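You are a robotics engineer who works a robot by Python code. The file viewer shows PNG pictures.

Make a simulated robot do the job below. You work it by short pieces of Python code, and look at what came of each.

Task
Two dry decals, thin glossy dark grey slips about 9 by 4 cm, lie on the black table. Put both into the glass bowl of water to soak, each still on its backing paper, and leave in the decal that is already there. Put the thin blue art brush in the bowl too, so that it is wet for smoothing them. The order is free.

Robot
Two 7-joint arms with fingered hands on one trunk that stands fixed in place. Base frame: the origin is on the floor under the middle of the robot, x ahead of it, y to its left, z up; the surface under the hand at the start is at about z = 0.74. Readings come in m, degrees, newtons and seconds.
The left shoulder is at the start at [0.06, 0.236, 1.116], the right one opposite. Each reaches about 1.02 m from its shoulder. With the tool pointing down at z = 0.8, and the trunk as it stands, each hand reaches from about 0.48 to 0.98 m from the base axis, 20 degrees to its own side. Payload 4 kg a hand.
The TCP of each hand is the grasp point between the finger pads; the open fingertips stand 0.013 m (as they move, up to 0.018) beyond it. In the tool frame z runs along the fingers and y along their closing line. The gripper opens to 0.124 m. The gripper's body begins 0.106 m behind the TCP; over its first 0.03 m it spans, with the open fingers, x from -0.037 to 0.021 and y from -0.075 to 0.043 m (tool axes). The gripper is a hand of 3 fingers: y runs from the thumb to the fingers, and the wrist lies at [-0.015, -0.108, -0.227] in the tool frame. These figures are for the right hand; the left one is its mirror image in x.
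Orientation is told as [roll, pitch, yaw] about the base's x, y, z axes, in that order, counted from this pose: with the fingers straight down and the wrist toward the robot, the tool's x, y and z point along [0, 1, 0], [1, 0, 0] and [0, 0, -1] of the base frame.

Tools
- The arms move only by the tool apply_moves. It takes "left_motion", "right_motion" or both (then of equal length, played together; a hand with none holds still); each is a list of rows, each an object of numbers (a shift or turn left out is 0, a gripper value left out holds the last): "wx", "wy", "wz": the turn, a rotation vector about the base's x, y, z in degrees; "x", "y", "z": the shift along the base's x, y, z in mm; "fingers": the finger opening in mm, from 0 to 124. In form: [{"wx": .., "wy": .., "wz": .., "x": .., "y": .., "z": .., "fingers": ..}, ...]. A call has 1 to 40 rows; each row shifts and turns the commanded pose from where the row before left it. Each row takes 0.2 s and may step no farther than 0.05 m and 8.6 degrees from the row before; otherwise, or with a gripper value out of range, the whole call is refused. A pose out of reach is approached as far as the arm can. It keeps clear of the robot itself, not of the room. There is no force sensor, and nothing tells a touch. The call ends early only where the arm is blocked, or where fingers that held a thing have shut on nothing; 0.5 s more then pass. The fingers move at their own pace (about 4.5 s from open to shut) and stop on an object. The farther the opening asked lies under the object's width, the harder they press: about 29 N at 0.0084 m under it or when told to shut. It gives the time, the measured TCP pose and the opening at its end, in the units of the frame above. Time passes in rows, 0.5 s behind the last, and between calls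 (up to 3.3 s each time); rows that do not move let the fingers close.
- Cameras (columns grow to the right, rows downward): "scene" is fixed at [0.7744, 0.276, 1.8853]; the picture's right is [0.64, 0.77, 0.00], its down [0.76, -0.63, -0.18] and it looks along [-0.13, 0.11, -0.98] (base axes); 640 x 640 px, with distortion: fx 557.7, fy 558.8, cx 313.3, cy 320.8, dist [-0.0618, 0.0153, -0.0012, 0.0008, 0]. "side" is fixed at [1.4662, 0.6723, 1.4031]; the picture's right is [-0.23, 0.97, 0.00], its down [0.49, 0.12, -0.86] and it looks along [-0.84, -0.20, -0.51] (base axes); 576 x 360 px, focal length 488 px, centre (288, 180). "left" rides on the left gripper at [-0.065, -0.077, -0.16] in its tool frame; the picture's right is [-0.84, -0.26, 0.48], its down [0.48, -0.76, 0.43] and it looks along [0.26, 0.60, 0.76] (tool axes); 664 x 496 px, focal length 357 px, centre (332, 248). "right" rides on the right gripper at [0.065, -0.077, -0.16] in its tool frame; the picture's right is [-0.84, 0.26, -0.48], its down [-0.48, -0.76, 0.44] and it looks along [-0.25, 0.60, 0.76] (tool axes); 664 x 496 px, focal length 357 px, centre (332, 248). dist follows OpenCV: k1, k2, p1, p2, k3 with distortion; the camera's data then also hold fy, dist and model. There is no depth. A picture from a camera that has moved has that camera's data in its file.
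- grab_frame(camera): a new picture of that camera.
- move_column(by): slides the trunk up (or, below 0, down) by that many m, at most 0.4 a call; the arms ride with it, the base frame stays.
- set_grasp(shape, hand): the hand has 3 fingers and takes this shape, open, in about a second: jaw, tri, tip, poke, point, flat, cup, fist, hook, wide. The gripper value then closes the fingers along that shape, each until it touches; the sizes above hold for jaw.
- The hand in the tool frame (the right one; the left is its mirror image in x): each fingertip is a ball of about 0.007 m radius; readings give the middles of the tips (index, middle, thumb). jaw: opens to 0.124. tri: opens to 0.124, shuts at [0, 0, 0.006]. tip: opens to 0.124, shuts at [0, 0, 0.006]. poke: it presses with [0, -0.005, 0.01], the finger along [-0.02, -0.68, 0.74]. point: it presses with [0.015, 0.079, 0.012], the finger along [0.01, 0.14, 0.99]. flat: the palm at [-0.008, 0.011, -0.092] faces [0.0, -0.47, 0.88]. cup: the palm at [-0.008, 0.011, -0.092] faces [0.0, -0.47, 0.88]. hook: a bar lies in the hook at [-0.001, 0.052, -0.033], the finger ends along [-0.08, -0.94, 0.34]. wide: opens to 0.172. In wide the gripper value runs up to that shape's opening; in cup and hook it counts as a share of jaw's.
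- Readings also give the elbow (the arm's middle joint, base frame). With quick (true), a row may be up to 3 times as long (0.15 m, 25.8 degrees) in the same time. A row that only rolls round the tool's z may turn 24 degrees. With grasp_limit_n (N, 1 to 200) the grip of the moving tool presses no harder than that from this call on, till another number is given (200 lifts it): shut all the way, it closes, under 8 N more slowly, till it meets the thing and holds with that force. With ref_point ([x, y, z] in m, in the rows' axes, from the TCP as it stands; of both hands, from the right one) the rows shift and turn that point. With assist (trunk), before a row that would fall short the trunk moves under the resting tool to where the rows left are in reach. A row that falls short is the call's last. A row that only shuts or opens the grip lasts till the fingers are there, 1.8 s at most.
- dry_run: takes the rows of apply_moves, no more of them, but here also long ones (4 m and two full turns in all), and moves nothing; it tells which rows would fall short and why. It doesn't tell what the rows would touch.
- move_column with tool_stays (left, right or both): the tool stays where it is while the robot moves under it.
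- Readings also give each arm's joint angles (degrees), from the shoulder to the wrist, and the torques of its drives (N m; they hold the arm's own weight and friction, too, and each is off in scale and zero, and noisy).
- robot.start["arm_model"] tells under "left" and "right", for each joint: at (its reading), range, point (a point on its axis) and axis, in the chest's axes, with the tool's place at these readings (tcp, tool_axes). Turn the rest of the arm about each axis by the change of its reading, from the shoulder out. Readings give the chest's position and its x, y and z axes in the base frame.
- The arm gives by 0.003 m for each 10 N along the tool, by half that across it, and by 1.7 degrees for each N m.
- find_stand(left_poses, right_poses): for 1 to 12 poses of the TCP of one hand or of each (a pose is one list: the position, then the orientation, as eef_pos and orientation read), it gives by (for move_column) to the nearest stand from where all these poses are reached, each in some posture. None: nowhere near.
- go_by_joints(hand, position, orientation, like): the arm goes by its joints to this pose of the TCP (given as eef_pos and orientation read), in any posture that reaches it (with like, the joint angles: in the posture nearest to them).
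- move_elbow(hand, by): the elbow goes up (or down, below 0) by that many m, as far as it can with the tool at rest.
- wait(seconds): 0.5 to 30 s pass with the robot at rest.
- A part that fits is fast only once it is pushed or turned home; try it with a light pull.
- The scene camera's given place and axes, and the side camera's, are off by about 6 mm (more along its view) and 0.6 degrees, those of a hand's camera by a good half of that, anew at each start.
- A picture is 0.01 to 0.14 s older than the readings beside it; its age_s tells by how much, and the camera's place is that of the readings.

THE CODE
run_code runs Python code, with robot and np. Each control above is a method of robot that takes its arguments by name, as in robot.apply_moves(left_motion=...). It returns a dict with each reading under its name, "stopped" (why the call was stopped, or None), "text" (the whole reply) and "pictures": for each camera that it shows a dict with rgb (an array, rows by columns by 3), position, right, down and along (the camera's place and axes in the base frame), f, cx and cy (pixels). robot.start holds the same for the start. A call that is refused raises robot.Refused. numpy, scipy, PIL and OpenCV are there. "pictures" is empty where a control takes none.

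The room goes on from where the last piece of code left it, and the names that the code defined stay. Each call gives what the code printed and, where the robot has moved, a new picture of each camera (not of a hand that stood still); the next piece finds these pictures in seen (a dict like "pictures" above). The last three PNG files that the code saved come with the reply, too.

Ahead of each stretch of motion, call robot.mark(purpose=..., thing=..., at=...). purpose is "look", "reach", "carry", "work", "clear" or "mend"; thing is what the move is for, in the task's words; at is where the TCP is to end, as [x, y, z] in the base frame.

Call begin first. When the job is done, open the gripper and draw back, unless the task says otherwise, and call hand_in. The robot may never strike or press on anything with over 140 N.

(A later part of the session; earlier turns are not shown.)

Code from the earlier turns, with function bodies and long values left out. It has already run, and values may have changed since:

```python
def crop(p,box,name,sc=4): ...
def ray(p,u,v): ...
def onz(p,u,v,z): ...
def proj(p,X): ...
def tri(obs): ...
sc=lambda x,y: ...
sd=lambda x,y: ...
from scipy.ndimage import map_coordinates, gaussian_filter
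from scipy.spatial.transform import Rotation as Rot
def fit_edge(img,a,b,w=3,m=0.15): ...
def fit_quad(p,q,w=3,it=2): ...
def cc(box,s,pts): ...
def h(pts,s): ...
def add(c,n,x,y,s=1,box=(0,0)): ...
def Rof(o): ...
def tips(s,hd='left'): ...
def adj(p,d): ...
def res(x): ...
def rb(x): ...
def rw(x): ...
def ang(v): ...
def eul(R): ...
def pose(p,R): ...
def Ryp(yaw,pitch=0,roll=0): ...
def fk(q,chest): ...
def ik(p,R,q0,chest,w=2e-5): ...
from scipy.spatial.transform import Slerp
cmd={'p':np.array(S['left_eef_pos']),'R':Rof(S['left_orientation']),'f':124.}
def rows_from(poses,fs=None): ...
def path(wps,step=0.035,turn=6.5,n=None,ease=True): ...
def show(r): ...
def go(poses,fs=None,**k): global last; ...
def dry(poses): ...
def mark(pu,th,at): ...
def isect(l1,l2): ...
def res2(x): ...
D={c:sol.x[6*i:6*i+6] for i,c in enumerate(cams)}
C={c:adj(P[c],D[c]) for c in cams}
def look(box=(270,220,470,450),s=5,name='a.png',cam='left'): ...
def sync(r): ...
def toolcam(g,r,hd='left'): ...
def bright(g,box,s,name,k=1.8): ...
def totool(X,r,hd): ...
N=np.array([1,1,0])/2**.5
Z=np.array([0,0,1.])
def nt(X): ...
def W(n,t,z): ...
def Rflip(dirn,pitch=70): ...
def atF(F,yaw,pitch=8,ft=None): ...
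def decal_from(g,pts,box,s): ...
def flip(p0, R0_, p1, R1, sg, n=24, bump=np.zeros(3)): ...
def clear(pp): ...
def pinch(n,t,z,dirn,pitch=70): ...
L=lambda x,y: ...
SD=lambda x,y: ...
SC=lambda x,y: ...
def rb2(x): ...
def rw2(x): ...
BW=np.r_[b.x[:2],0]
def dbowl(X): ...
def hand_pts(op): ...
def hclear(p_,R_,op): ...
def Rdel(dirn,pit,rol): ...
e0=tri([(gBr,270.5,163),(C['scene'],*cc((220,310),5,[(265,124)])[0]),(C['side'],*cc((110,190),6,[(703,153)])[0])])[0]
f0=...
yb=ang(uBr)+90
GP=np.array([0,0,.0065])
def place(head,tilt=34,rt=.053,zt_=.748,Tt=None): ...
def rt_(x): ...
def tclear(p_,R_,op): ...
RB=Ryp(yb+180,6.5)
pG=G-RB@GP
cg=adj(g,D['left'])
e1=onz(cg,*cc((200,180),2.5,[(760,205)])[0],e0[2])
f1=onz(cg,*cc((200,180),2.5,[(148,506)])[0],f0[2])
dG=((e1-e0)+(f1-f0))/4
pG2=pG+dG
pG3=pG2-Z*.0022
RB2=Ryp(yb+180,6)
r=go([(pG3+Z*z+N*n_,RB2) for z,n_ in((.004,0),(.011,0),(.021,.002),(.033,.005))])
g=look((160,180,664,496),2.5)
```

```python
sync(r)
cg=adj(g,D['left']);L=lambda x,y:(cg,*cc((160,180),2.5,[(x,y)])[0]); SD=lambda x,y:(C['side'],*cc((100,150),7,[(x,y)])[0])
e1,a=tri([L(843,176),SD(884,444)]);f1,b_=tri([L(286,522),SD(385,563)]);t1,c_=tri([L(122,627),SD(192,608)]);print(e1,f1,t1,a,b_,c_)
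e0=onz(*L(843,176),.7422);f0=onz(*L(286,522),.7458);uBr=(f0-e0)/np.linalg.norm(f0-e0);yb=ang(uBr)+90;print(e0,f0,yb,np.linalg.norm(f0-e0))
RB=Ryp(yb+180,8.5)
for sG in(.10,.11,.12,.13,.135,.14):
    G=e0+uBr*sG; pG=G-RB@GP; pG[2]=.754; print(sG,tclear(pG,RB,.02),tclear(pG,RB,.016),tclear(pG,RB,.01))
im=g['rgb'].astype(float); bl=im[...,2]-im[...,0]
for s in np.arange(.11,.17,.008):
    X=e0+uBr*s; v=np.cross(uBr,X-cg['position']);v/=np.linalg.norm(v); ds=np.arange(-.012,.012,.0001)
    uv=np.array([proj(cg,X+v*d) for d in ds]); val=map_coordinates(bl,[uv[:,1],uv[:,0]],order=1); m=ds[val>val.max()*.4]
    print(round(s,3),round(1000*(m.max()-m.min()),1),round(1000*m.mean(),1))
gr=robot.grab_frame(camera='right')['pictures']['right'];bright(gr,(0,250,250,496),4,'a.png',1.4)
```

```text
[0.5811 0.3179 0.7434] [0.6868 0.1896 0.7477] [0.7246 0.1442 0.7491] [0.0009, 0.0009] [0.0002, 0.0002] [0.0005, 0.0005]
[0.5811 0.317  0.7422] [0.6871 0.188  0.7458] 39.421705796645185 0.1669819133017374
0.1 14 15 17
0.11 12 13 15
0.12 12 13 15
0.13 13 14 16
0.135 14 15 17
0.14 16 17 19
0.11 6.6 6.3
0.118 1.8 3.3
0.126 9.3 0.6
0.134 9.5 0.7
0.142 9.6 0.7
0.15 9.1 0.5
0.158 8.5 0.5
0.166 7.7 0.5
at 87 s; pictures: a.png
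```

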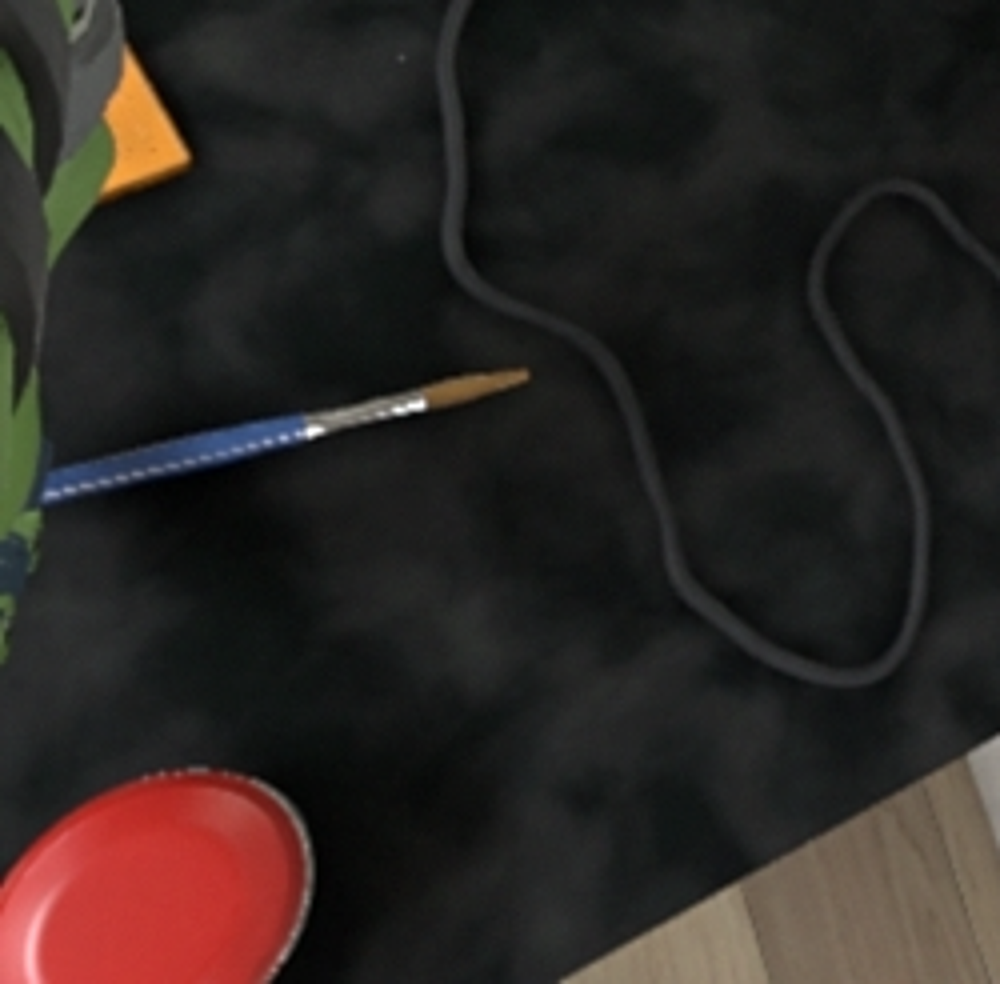

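```python
sG=.131;G=(e0+e1)/2+uBr*sG; pG=G-RB@GP; pG[2]=.7515
mark('mend','thin blue art brush',pG+Z*.002)
p0=cmd['p'];R0_=cmd['R'];sl=Slerp([0,1],Rot.from_matrix([R0_,RB]))
pp=[(np.r_[(p0+(pG-p0)*k)[:2],z],sl(k).as_matrix()) for k,z in((.2,.784),(.55,.781),(.85,.775),(1,.767),(1,.759),(1,.754),(1,.752),(1,.7515))]
print([tclear(*x,.02) for x in pp])
r=go(pp,21)
g=look((160,180,664,496),2.5)
```

```text
[20, 15, 13, 13, 13, 13, 13, 13]
stop None t 89.0 pos [0.6633, 0.2145, 0.7554] err [-0.2 -1.2  3.9] ori [0.0, 8.2, -140.4] open 0.0219
  tips [[-0.008, 0.0169, 0.0043], [0.0091, 0.0162, 0.0044], [0.0011, -0.0177, 0.0078]] tip z [0.7487 0.7487 0.7502]
  q [-26.7, 88.0, -69.9, 69.0, -113.8, -88.5, 5.5] tau [-8.42, -22.0, -5.81, -3.1, 0.05, 0.78, 0.03] chest [0.0029, -0.0005, 1.116]
at 89 s; pictures: scene, left, side, a.png
```

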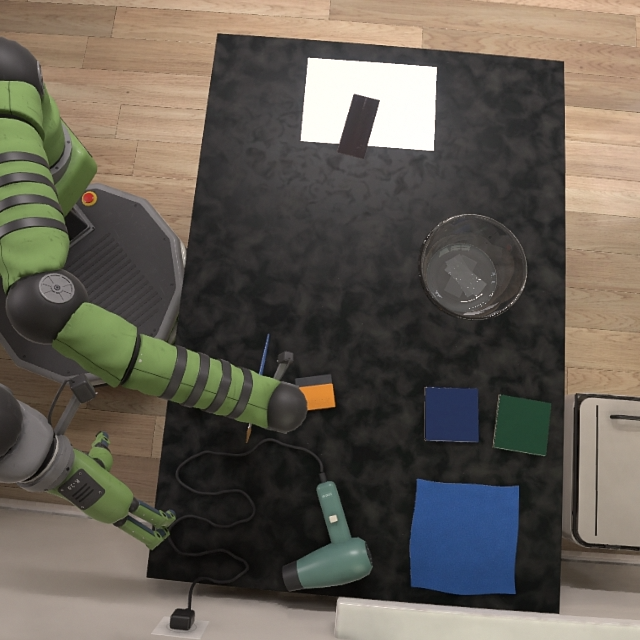

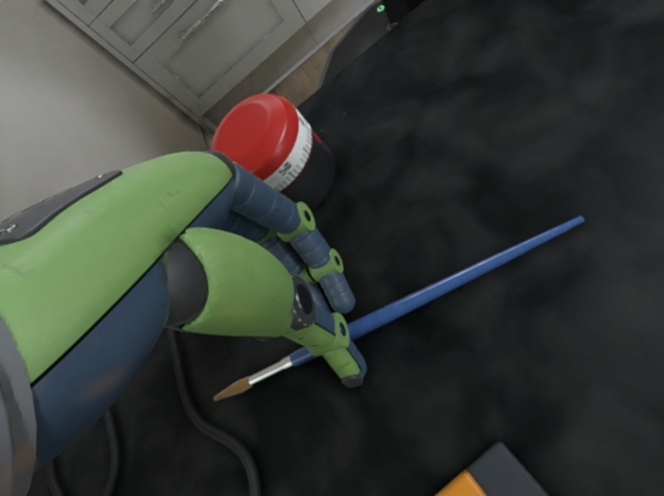

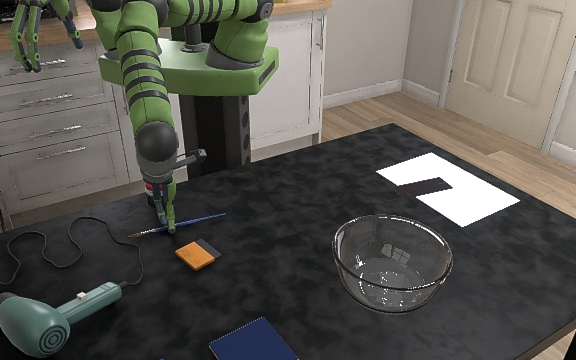

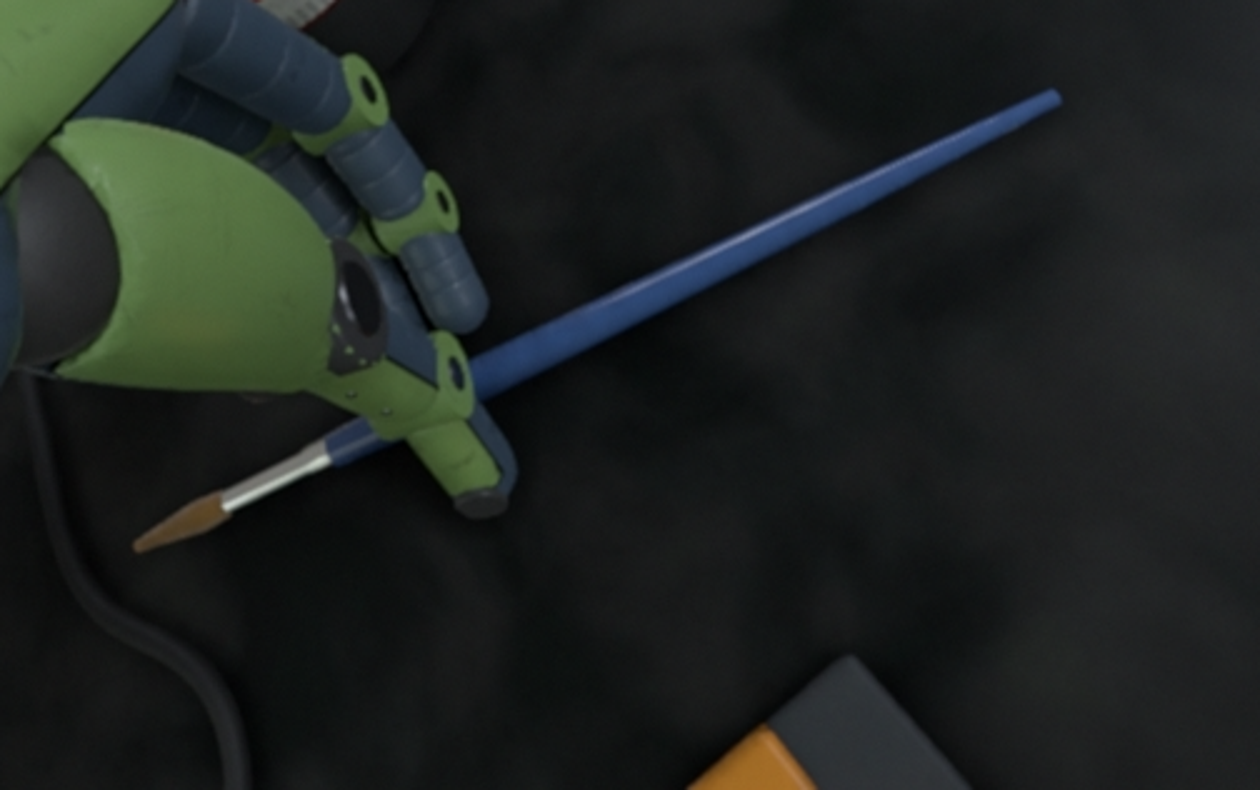

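```python
r=go([(pG,RB)]*4,4,grasp_limit_n=4)
g=look((160,180,664,496),2.5)
```

```text
stop None t 90.5 pos [0.6634, 0.2143, 0.7514] err [-0.1 -1.4 -0.1] ori [0.2, 8.2, -140.5] open 0.0071
  tips [[-0.0082, 0.0077, 0.0043], [0.0095, 0.0083, 0.0045], [0.0013, -0.0115, 0.0073]] tip z [0.746  0.7458 0.7458]
  q [-26.7, 88.1, -69.9, 68.9, -113.7, -88.3, 5.5] tau [-8.97, -22.64, -6.18, -2.49, -0.03, 0.53, 0.03] chest [0.0031, -0.0004, 1.1158]
at 91 s; pictures: scene, left, side, a.png
```

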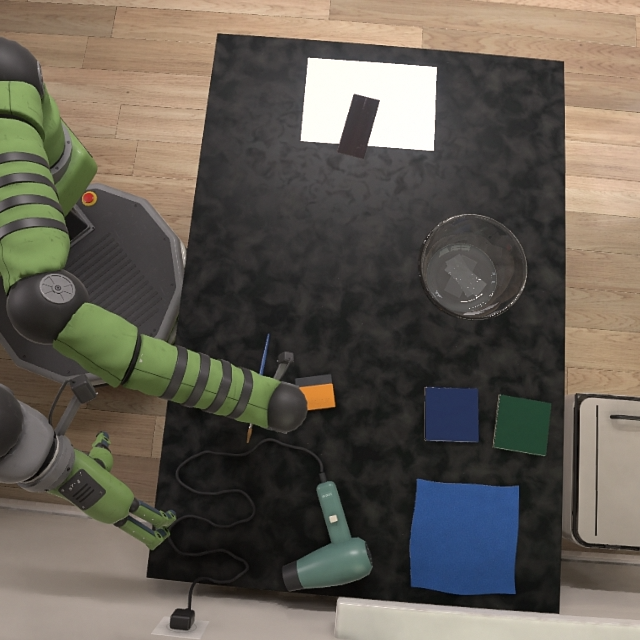

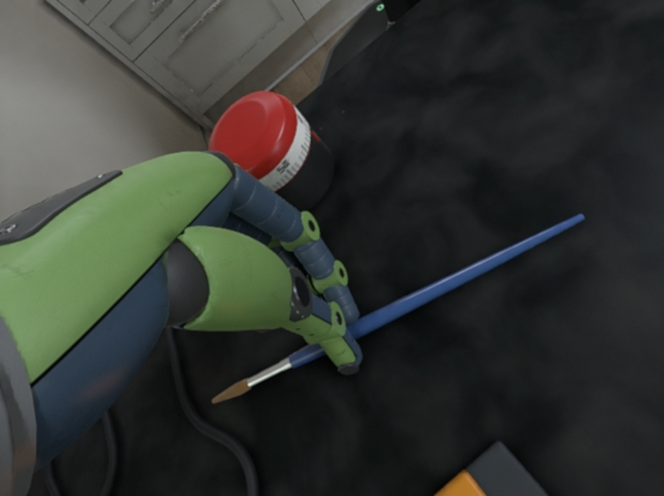

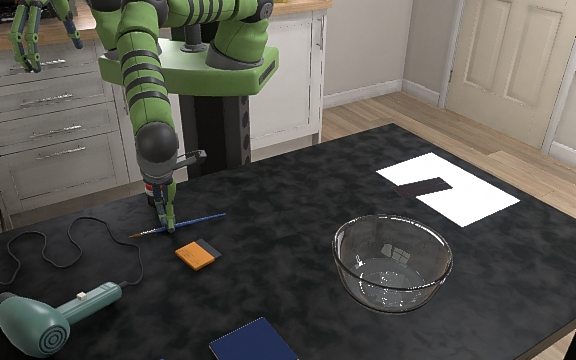

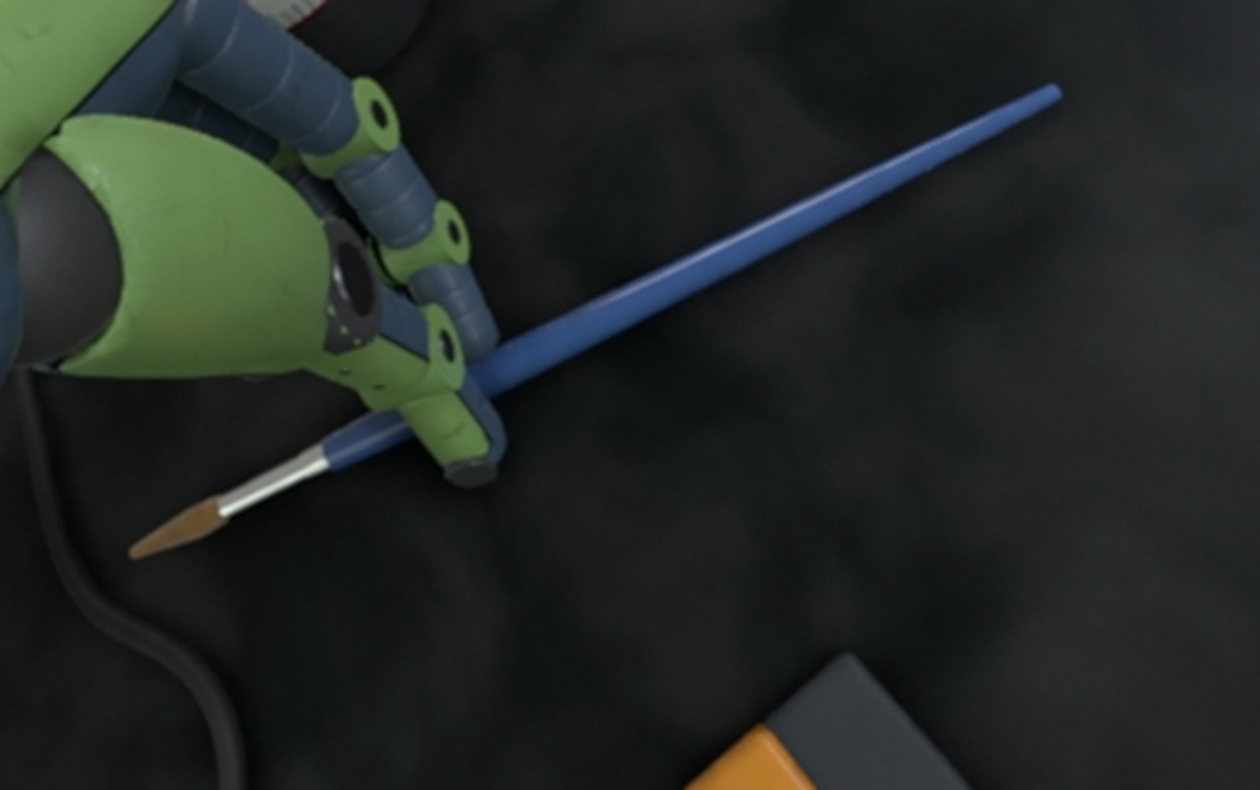

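```python
mark('carry','thin blue art brush',place(-137,36)[0])
r=go([(pG+Z*z+N*n_,RB) for z,n_ in((.003,0),(.008,0),(.016,.002),(.027,.005))])
g=look((160,180,664,496),2.5); _=look((100,150,260,260),7,'b.png','side')
```

```text
stop None t 91.9 pos [0.6682, 0.2184, 0.7786] err [ 1.1 -0.8  0.1] ori [0.2, 8.3, -140.5] open 0.0069
  tips [[-0.007, 0.0094, 0.0041], [0.0095, 0.0083, 0.0045], [-0.0004, -0.0107, 0.0067]] tip z [0.7732 0.773  0.7735]
  q [-27.2, 86.1, -70.7, 69.1, -115.1, -89.9, 5.8] tau [-11.05, -25.71, -6.99, -3.59, -0.02, -0.58, 0.15] chest [0.0025, 0.0004, 1.1165]
at 92 s; pictures: scene, left, side, a.png, b.png
```

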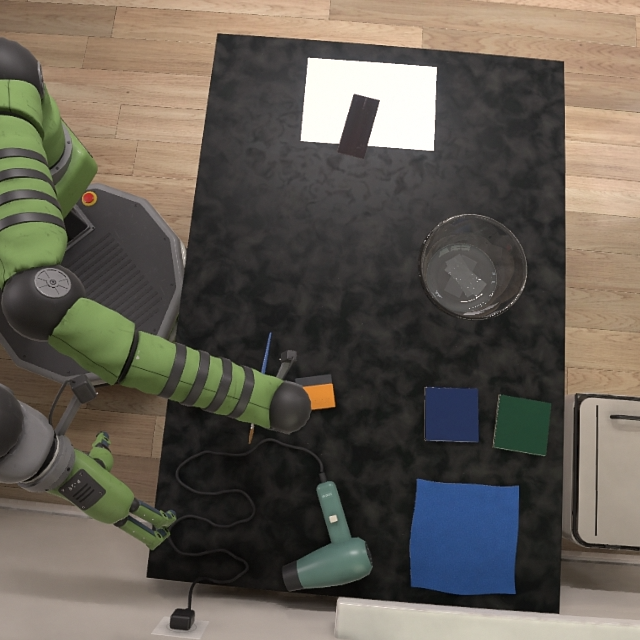

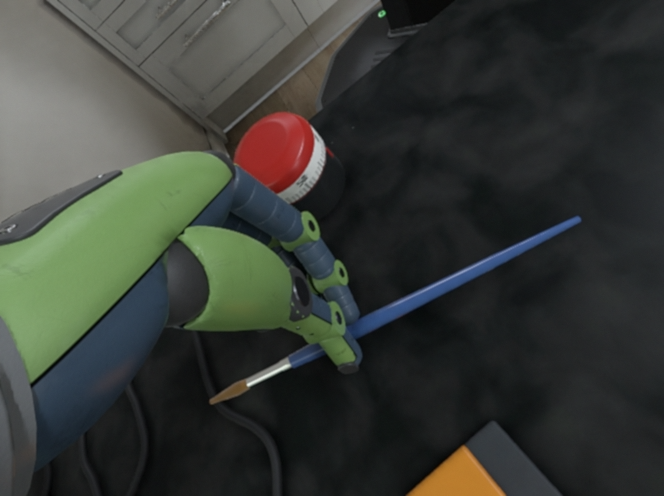

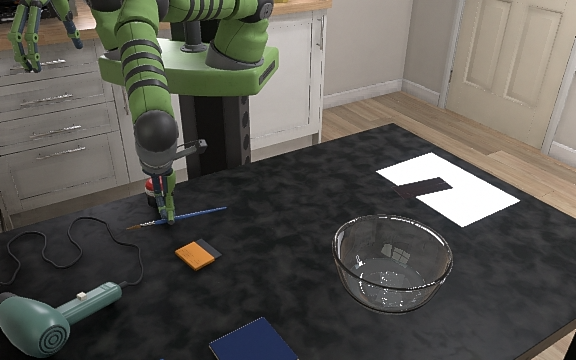

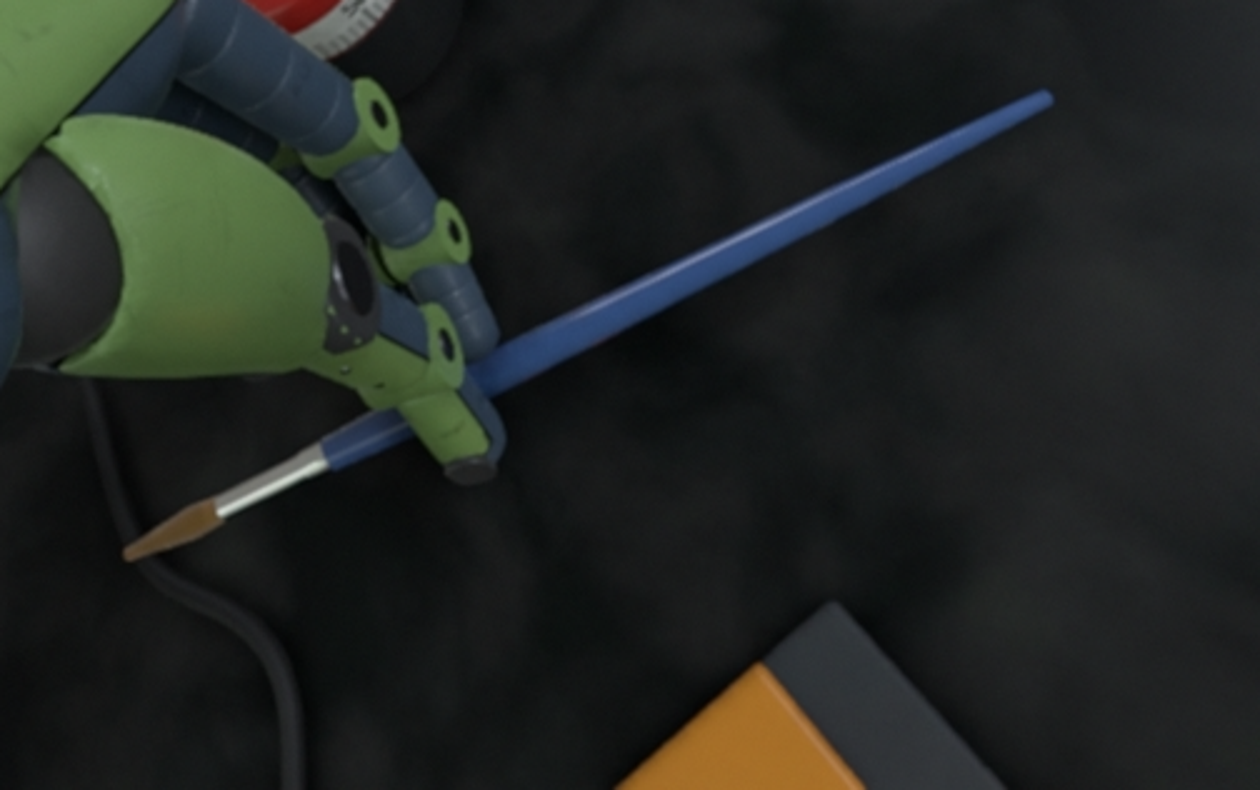

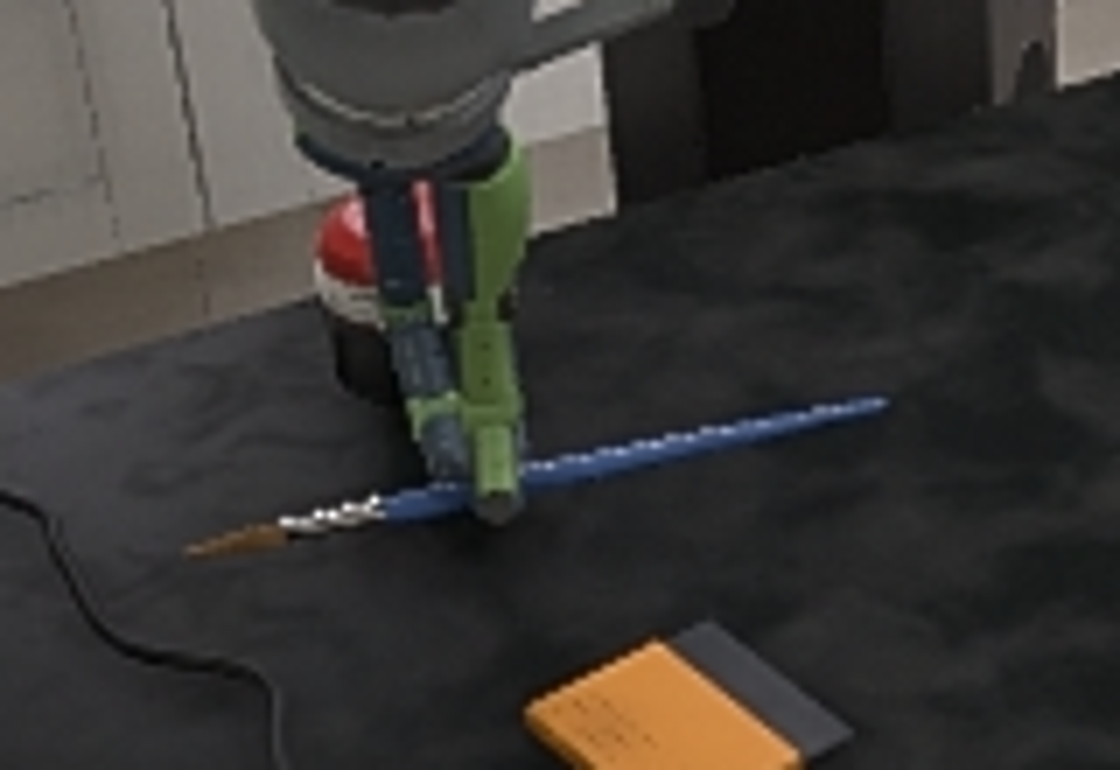

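```python
cg=adj(g,D['left']);L=lambda x,y:(cg,*cc((160,180),2.5,[(x,y)])[0]); SD=lambda x,y:(C['side'],*cc((100,150),7,[(x,y)])[0])
e1,a=tri([L(1052,96),SD(889,402)]);t1,c_=tri([L(123,557),SD(184,552)])
Te,Tt=totool(e1,r,'left'),totool(t1,r,'left');print(e1,t1,a,c_,Te,Tt,np.linalg.norm(Te-Tt))
def place2(head,tilt,rt,zt_,R_ref):
    hv=np.array([np.cos(np.radians(head)),np.sin(np.radians(head)),0]); want=hv*np.cos(np.radians(tilt))-Z*np.sin(np.radians(tilt))
    u=R_ref@(Tt-Te);u/=np.linalg.norm(u);w=np.cross(u,want);R_=Rot.from_rotvec(w/np.linalg.norm(w)*np.arccos(u@want)).as_matrix()@R_ref
    return BW+hv*rt+Z*zt_-R_@Tt,R_
def bclear(p_,R_): return round(1000*(dbowl(p_+np.linspace(Te,Tt,60)@R_.T).min()-.003))
head=-136
pl=place2(head,37,.054,.751,place(head,36)[1])
sl=Slerp([0,1],Rot.from_matrix([cmd['R'],pl[1]]))
pp=path([(W(.67,-.26,.825),sl(.1).as_matrix()),(W(.82,-.14,.895),sl(.5).as_matrix()),(W(.97,-.055,.93),sl(.85).as_matrix()),(pl[0]+Z*.095,pl[1]),(pl[0]+Z*.055,pl[1])],step=.03)
d=dry(pp+[pl]);bc=[bclear(*x) for x in pp];print(len(pp),d,bc,[hclear(*x,.01) for x in pp[-8:]],hclear(*pl,.026),bclear(*pl))
if d.startswith('every') and min(abs(np.array(bc)))>15:
    mark('carry','thin blue art brush',pl[0])
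    r=go(pp)
    g=look((160,180,664,496),2.5); _=look((300,150,480,330),6,'b.png','side'); _=look((400,195,560,335),6,'c.png','scene')
```

```text
[0.5863 0.3226 0.7642] [0.7315 0.1504 0.7767] [0.0011, 0.0011] [0.0006, 0.0006] [-0.1325 -0.0009  0.0142] [ 0.0927 -0.0052  0.003 ] 0.22560488515607877
22 every row is in reach
left fingertips at the last pose, as now bent (base frame): [[0.759, 0.726, 0.813], [0.75, 0.717, 0.802], [0.769, 0.707, 0.808]] [-442, -426, -404, -381, -359, -336, -311, 99, 80, 72, 73, 75, 74, 70, 62, 51, 35, 18, 36, 41, 35, 31] [58, 62, 72, 84, 81, 68, 51, 43] 18 2
stop None t 97.4 pos [0.7592, 0.7145, 0.8655] err [ 0.5  0.4 -1.8] ori [-40.1, 5.9, 128.0] open 0.0057
  tips [[-0.0082, 0.0081, 0.0052], [0.0094, 0.0097, 0.0049], [-0.0004, -0.0107, 0.0067]] tip z [0.866  0.8548 0.8618]
  q [-2.6, 86.4, -89.8, 60.7, -139.9, -35.4, -70.8] tau [-11.66, -26.81, -9.0, -1.85, -0.44, 0.63, 0.06] chest [0.0033, 0.0004, 1.1153]
at 97 s; pictures: scene, left, side, a.png, b.png, c.png
```

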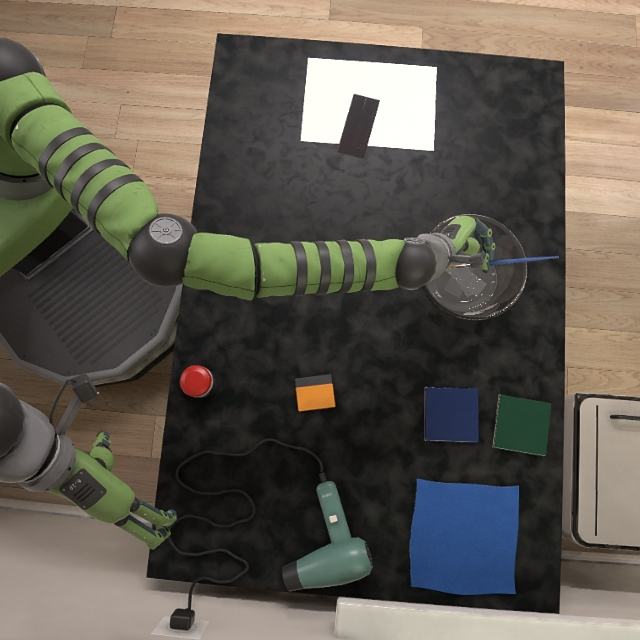

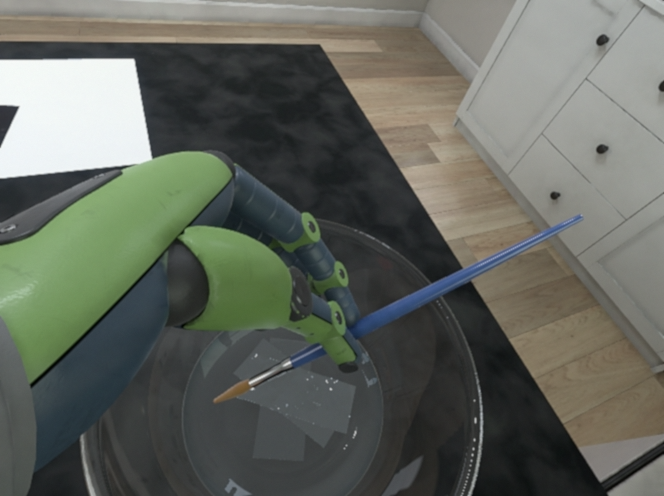

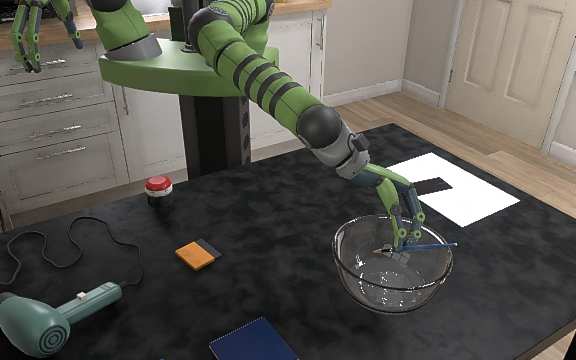

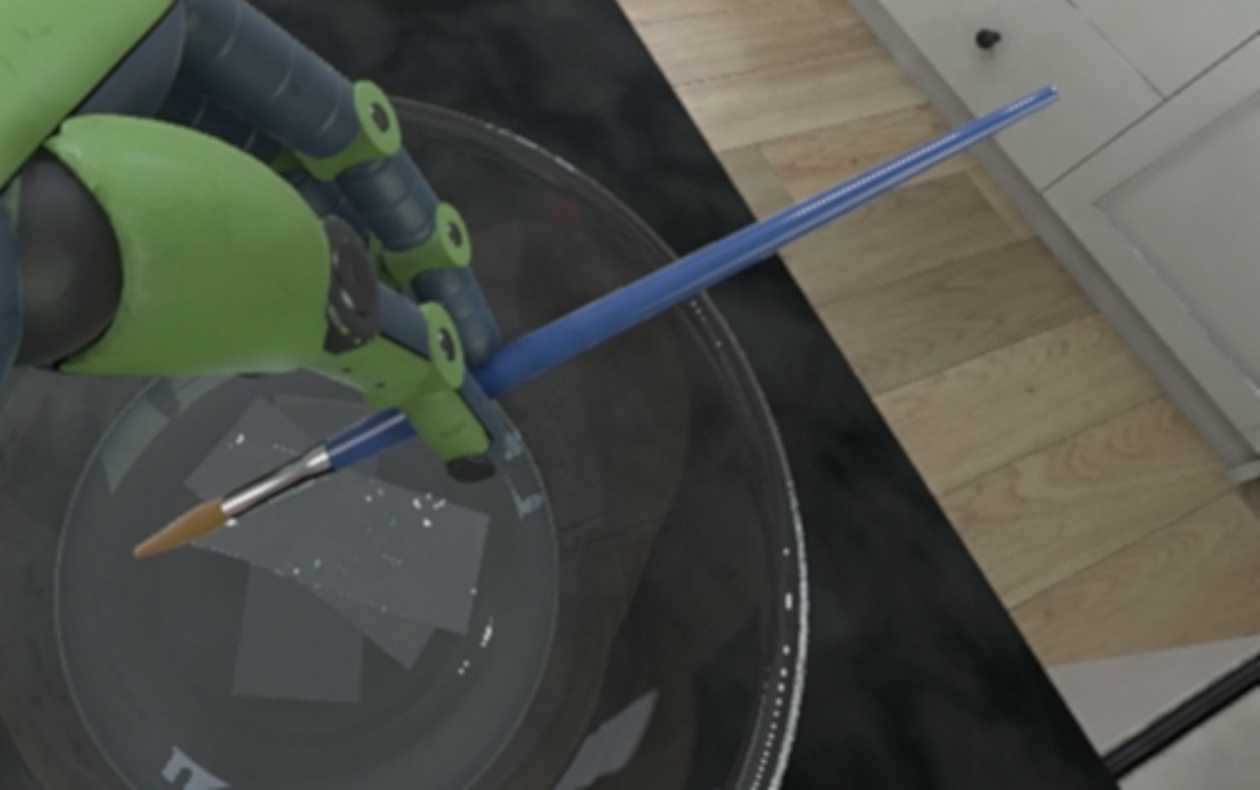

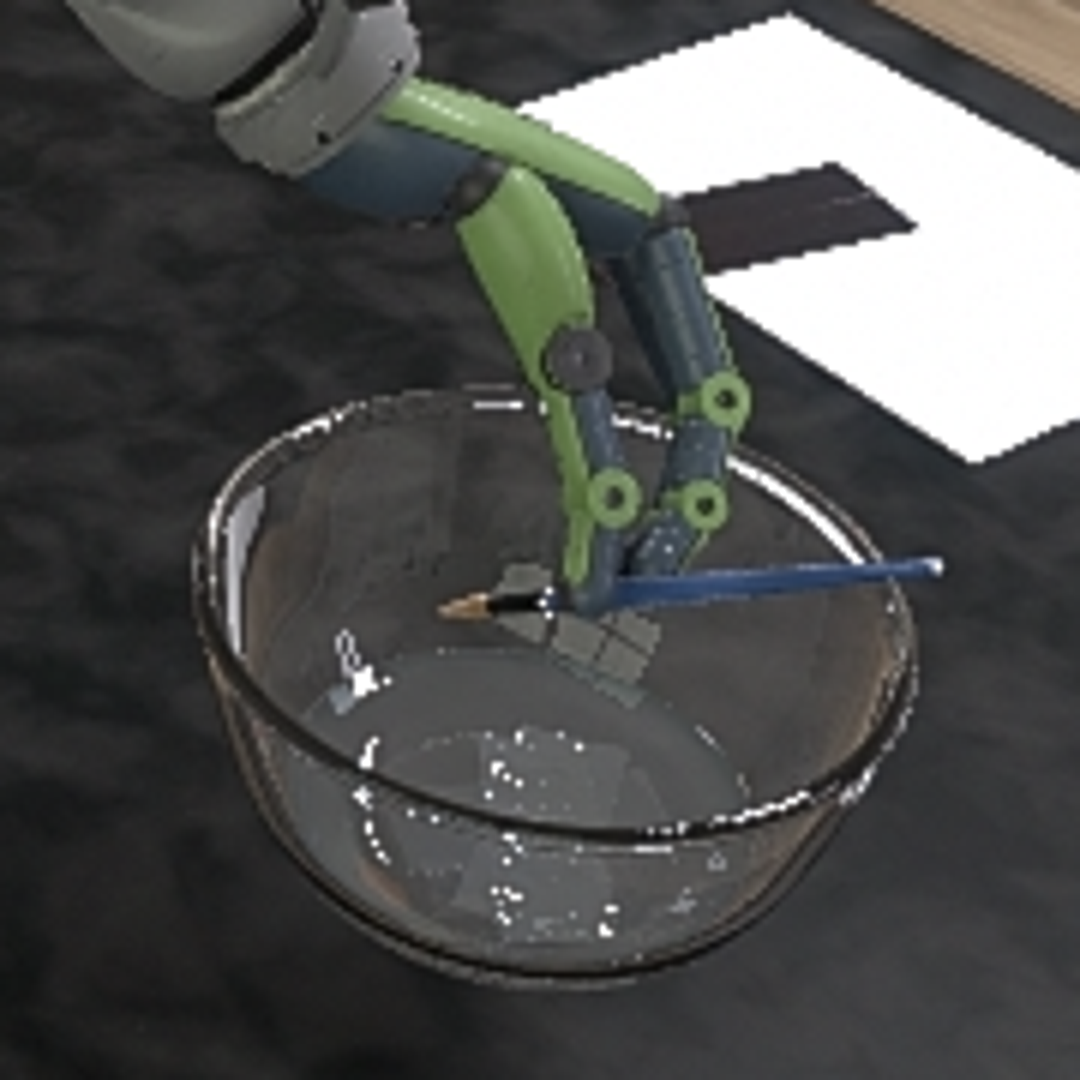

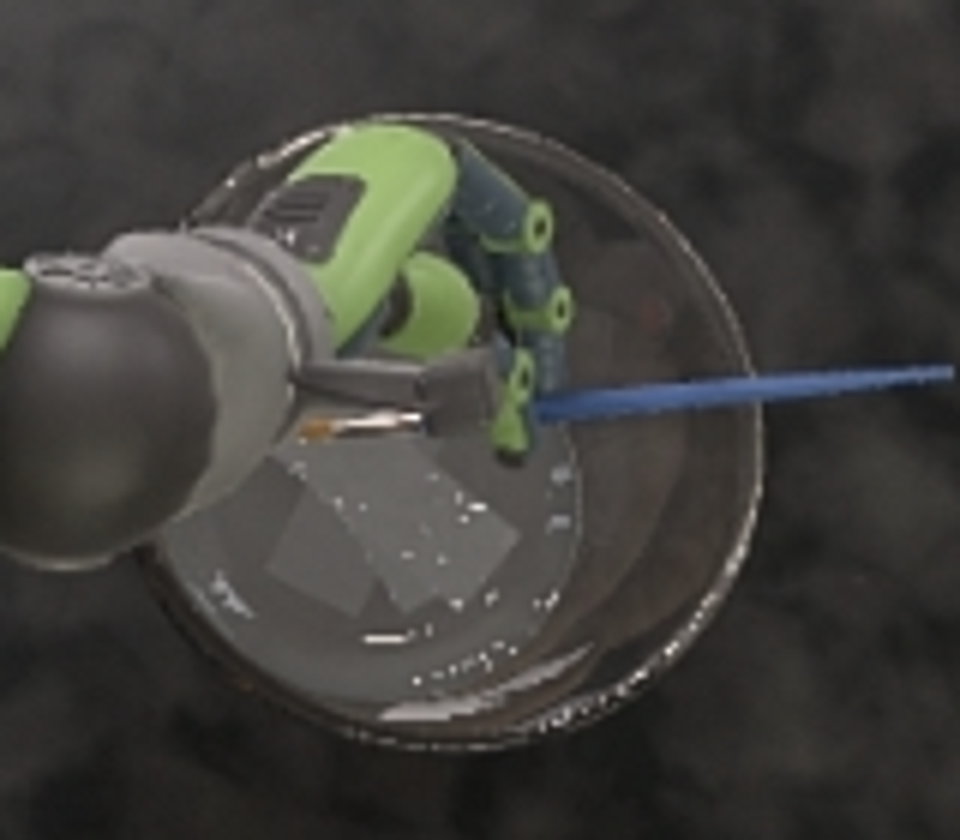

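```python
cg=adj(g,D['left']);L=lambda x,y:(cg,*cc((160,180),2.5,[(x,y)])[0]); SD=lambda x,y:(C['side'],*cc((300,150),6,[(x,y)])[0]);SC=lambda x,y:(C['scene'],*cc((400,195),6,[(x,y)])[0])
e1,a=tri([L(1057,92),SD(938,567),SC(954,373)]);t1,c_=tri([L(133,555),SD(438,611)])
Te,Tt=totool(e1,r,'left'),totool(t1,r,'left');print(e1,t1,a,c_,Te,Tt,np.linalg.norm(Te-Tt))
head=-134
pl=place2(head,34.3,.054,.7505,cmd['R'])
pp=path([pl],step=.013);d=dry(pp);print(len(pp),d,[bclear(*x) for x in pp],hclear(*pl,.01),hclear(*pl,.026))
if d.startswith('every'):
    mark('carry','thin blue art brush',pl[0])
    r=go(pp)
    g=look((160,180,664,496),2.5); _=look((300,150,480,330),6,'b.png','side')
    print(np.array(r['left_eef_pos'])+Rof(r['left_orientation'])@Tt-BW)
```

```text
[0.8401 0.7901 0.9412] [0.713  0.6674 0.8016] [0.0012, 0.0002, 0.0011] [0.0001, 0.0001] [-0.1335  0.002   0.0127] [ 0.0915 -0.002   0.0071] 0.22517124691493204
7 every row is in reach
left fingertips at the last pose, as now bent (base frame): [[0.762, 0.725, 0.809], [0.751, 0.716, 0.799], [0.77, 0.706, 0.805]] [32, 29, 25, 20, 12, 5, 1] 24 19
stop None t 99.1 pos [0.7605, 0.7139, 0.8091] err [ 0.   0.9 -0.5] ori [-36.2, 7.1, 129.6] open 0.0057
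  tips [[-0.0082, 0.0081, 0.0052], [0.0094, 0.0097, 0.0049], [-0.0004, -0.0107, 0.0067]] tip z [0.8087 0.7985 0.8053]
  q [2.4, 89.7, -89.0, 52.9, -139.8, -40.0, -67.5] tau [-11.25, -27.48, -8.18, -1.85, -0.41, 0.61, 0.04] chest [0.0034, 0.0006, 1.1153]
[-0.0378 -0.0376  0.75  ]
at 99 s; pictures: scene, left, side, a.png, b.png
```

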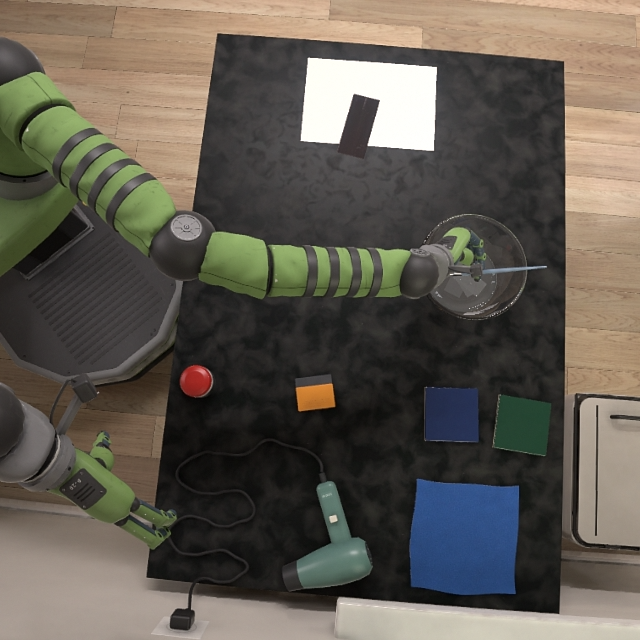

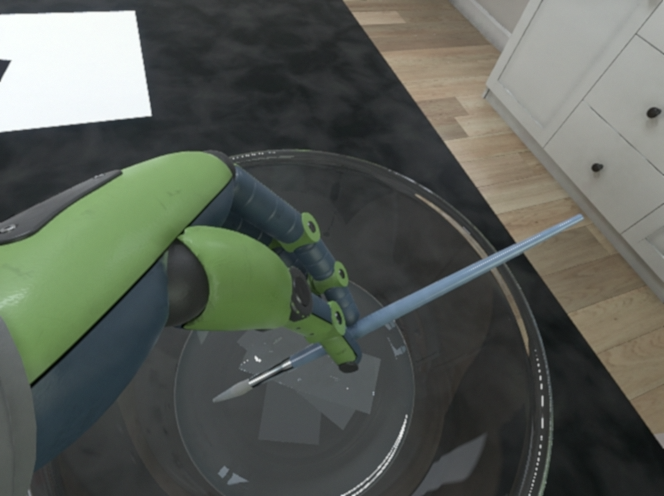

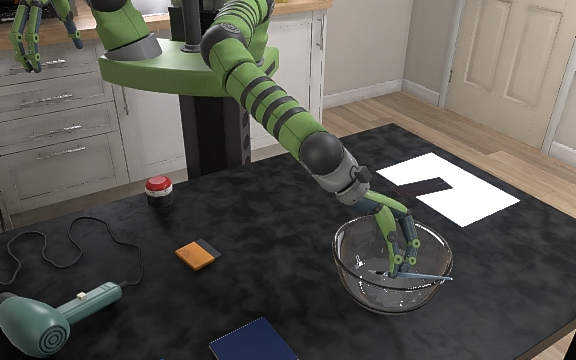

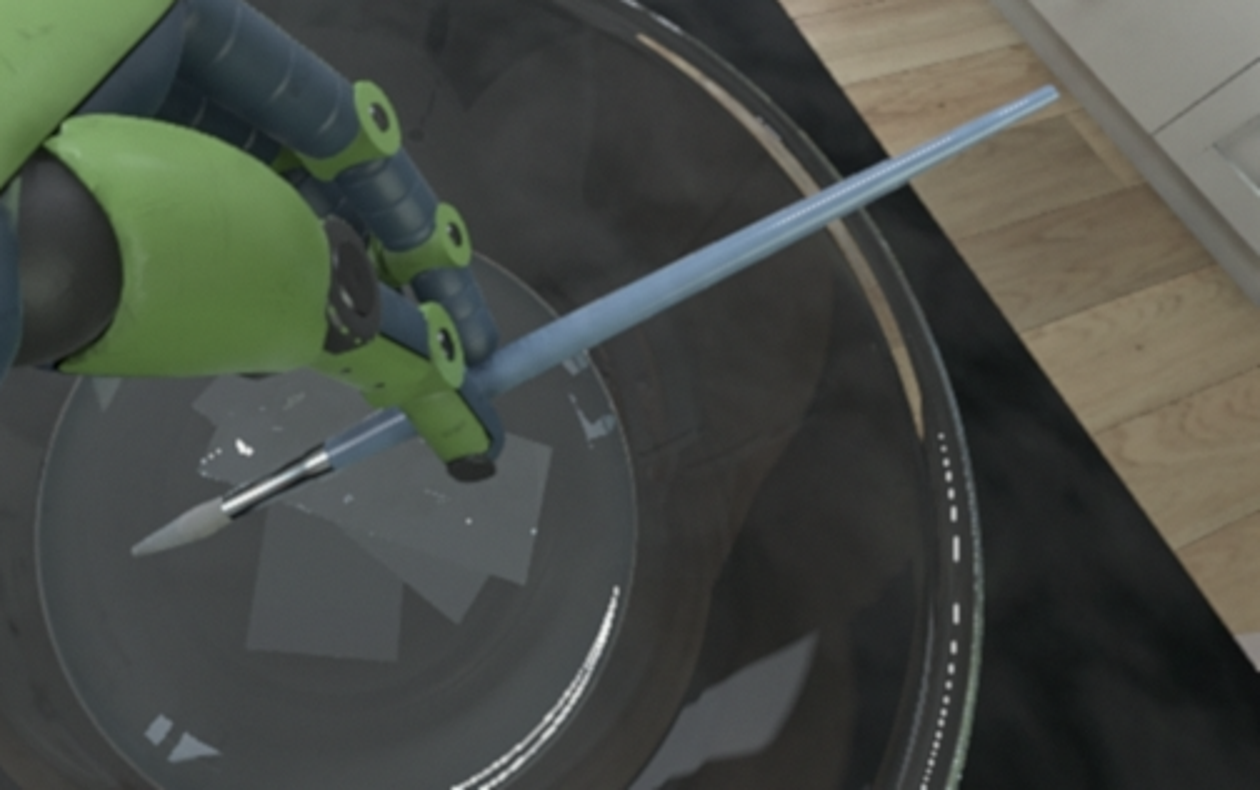

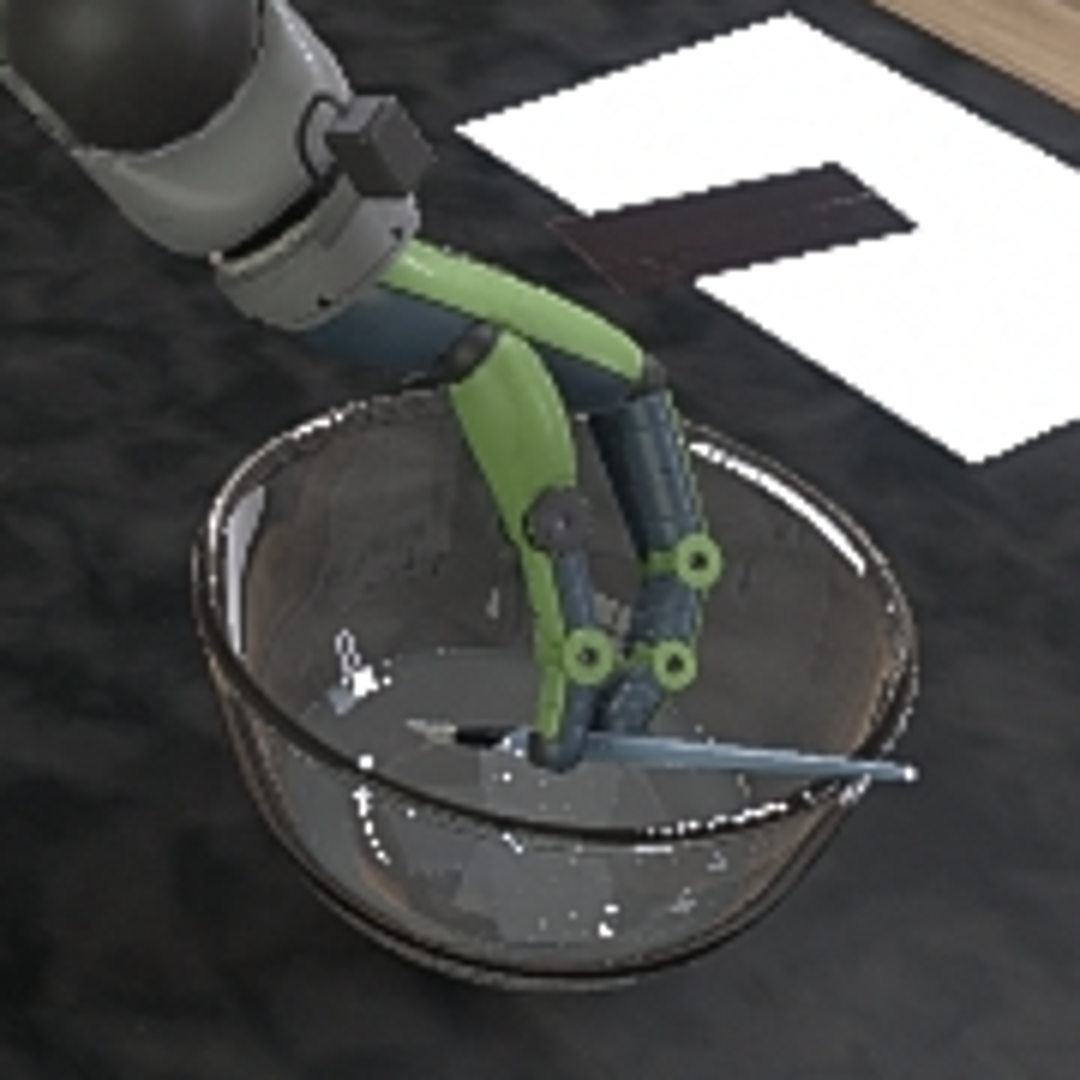

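```python
pE=W(.80,.02,1.0)
mark('clear','thin blue art brush',pE)
r=go([(pl[0]-Z*.001,pl[1]),(pl[0]-Z*.001,pl[1])],[None,24])
g=look((160,180,664,496),2.5); _=look((300,150,480,330),6,'b.png','side')
```

```text
stop None t 100.6 pos [0.7604, 0.712, 0.808] err [-0.1 -1.  -0.6] ori [-36.3, 7.2, 129.6] open 0.0228
  tips [[-0.0086, 0.0192, 0.0051], [0.0087, 0.0186, 0.0047], [0.0004, -0.019, 0.0075]] tip z [0.8066 0.7968 0.8041]
  q [2.4, 89.7, -88.9, 53.0, -139.8, -39.9, -67.5] tau [-11.33, -27.51, -8.23, -1.83, -0.44, 0.62, 0.1] chest [0.0034, 0.0005, 1.1153]
at 101 s; pictures: scene, left, side, a.png, b.png
```

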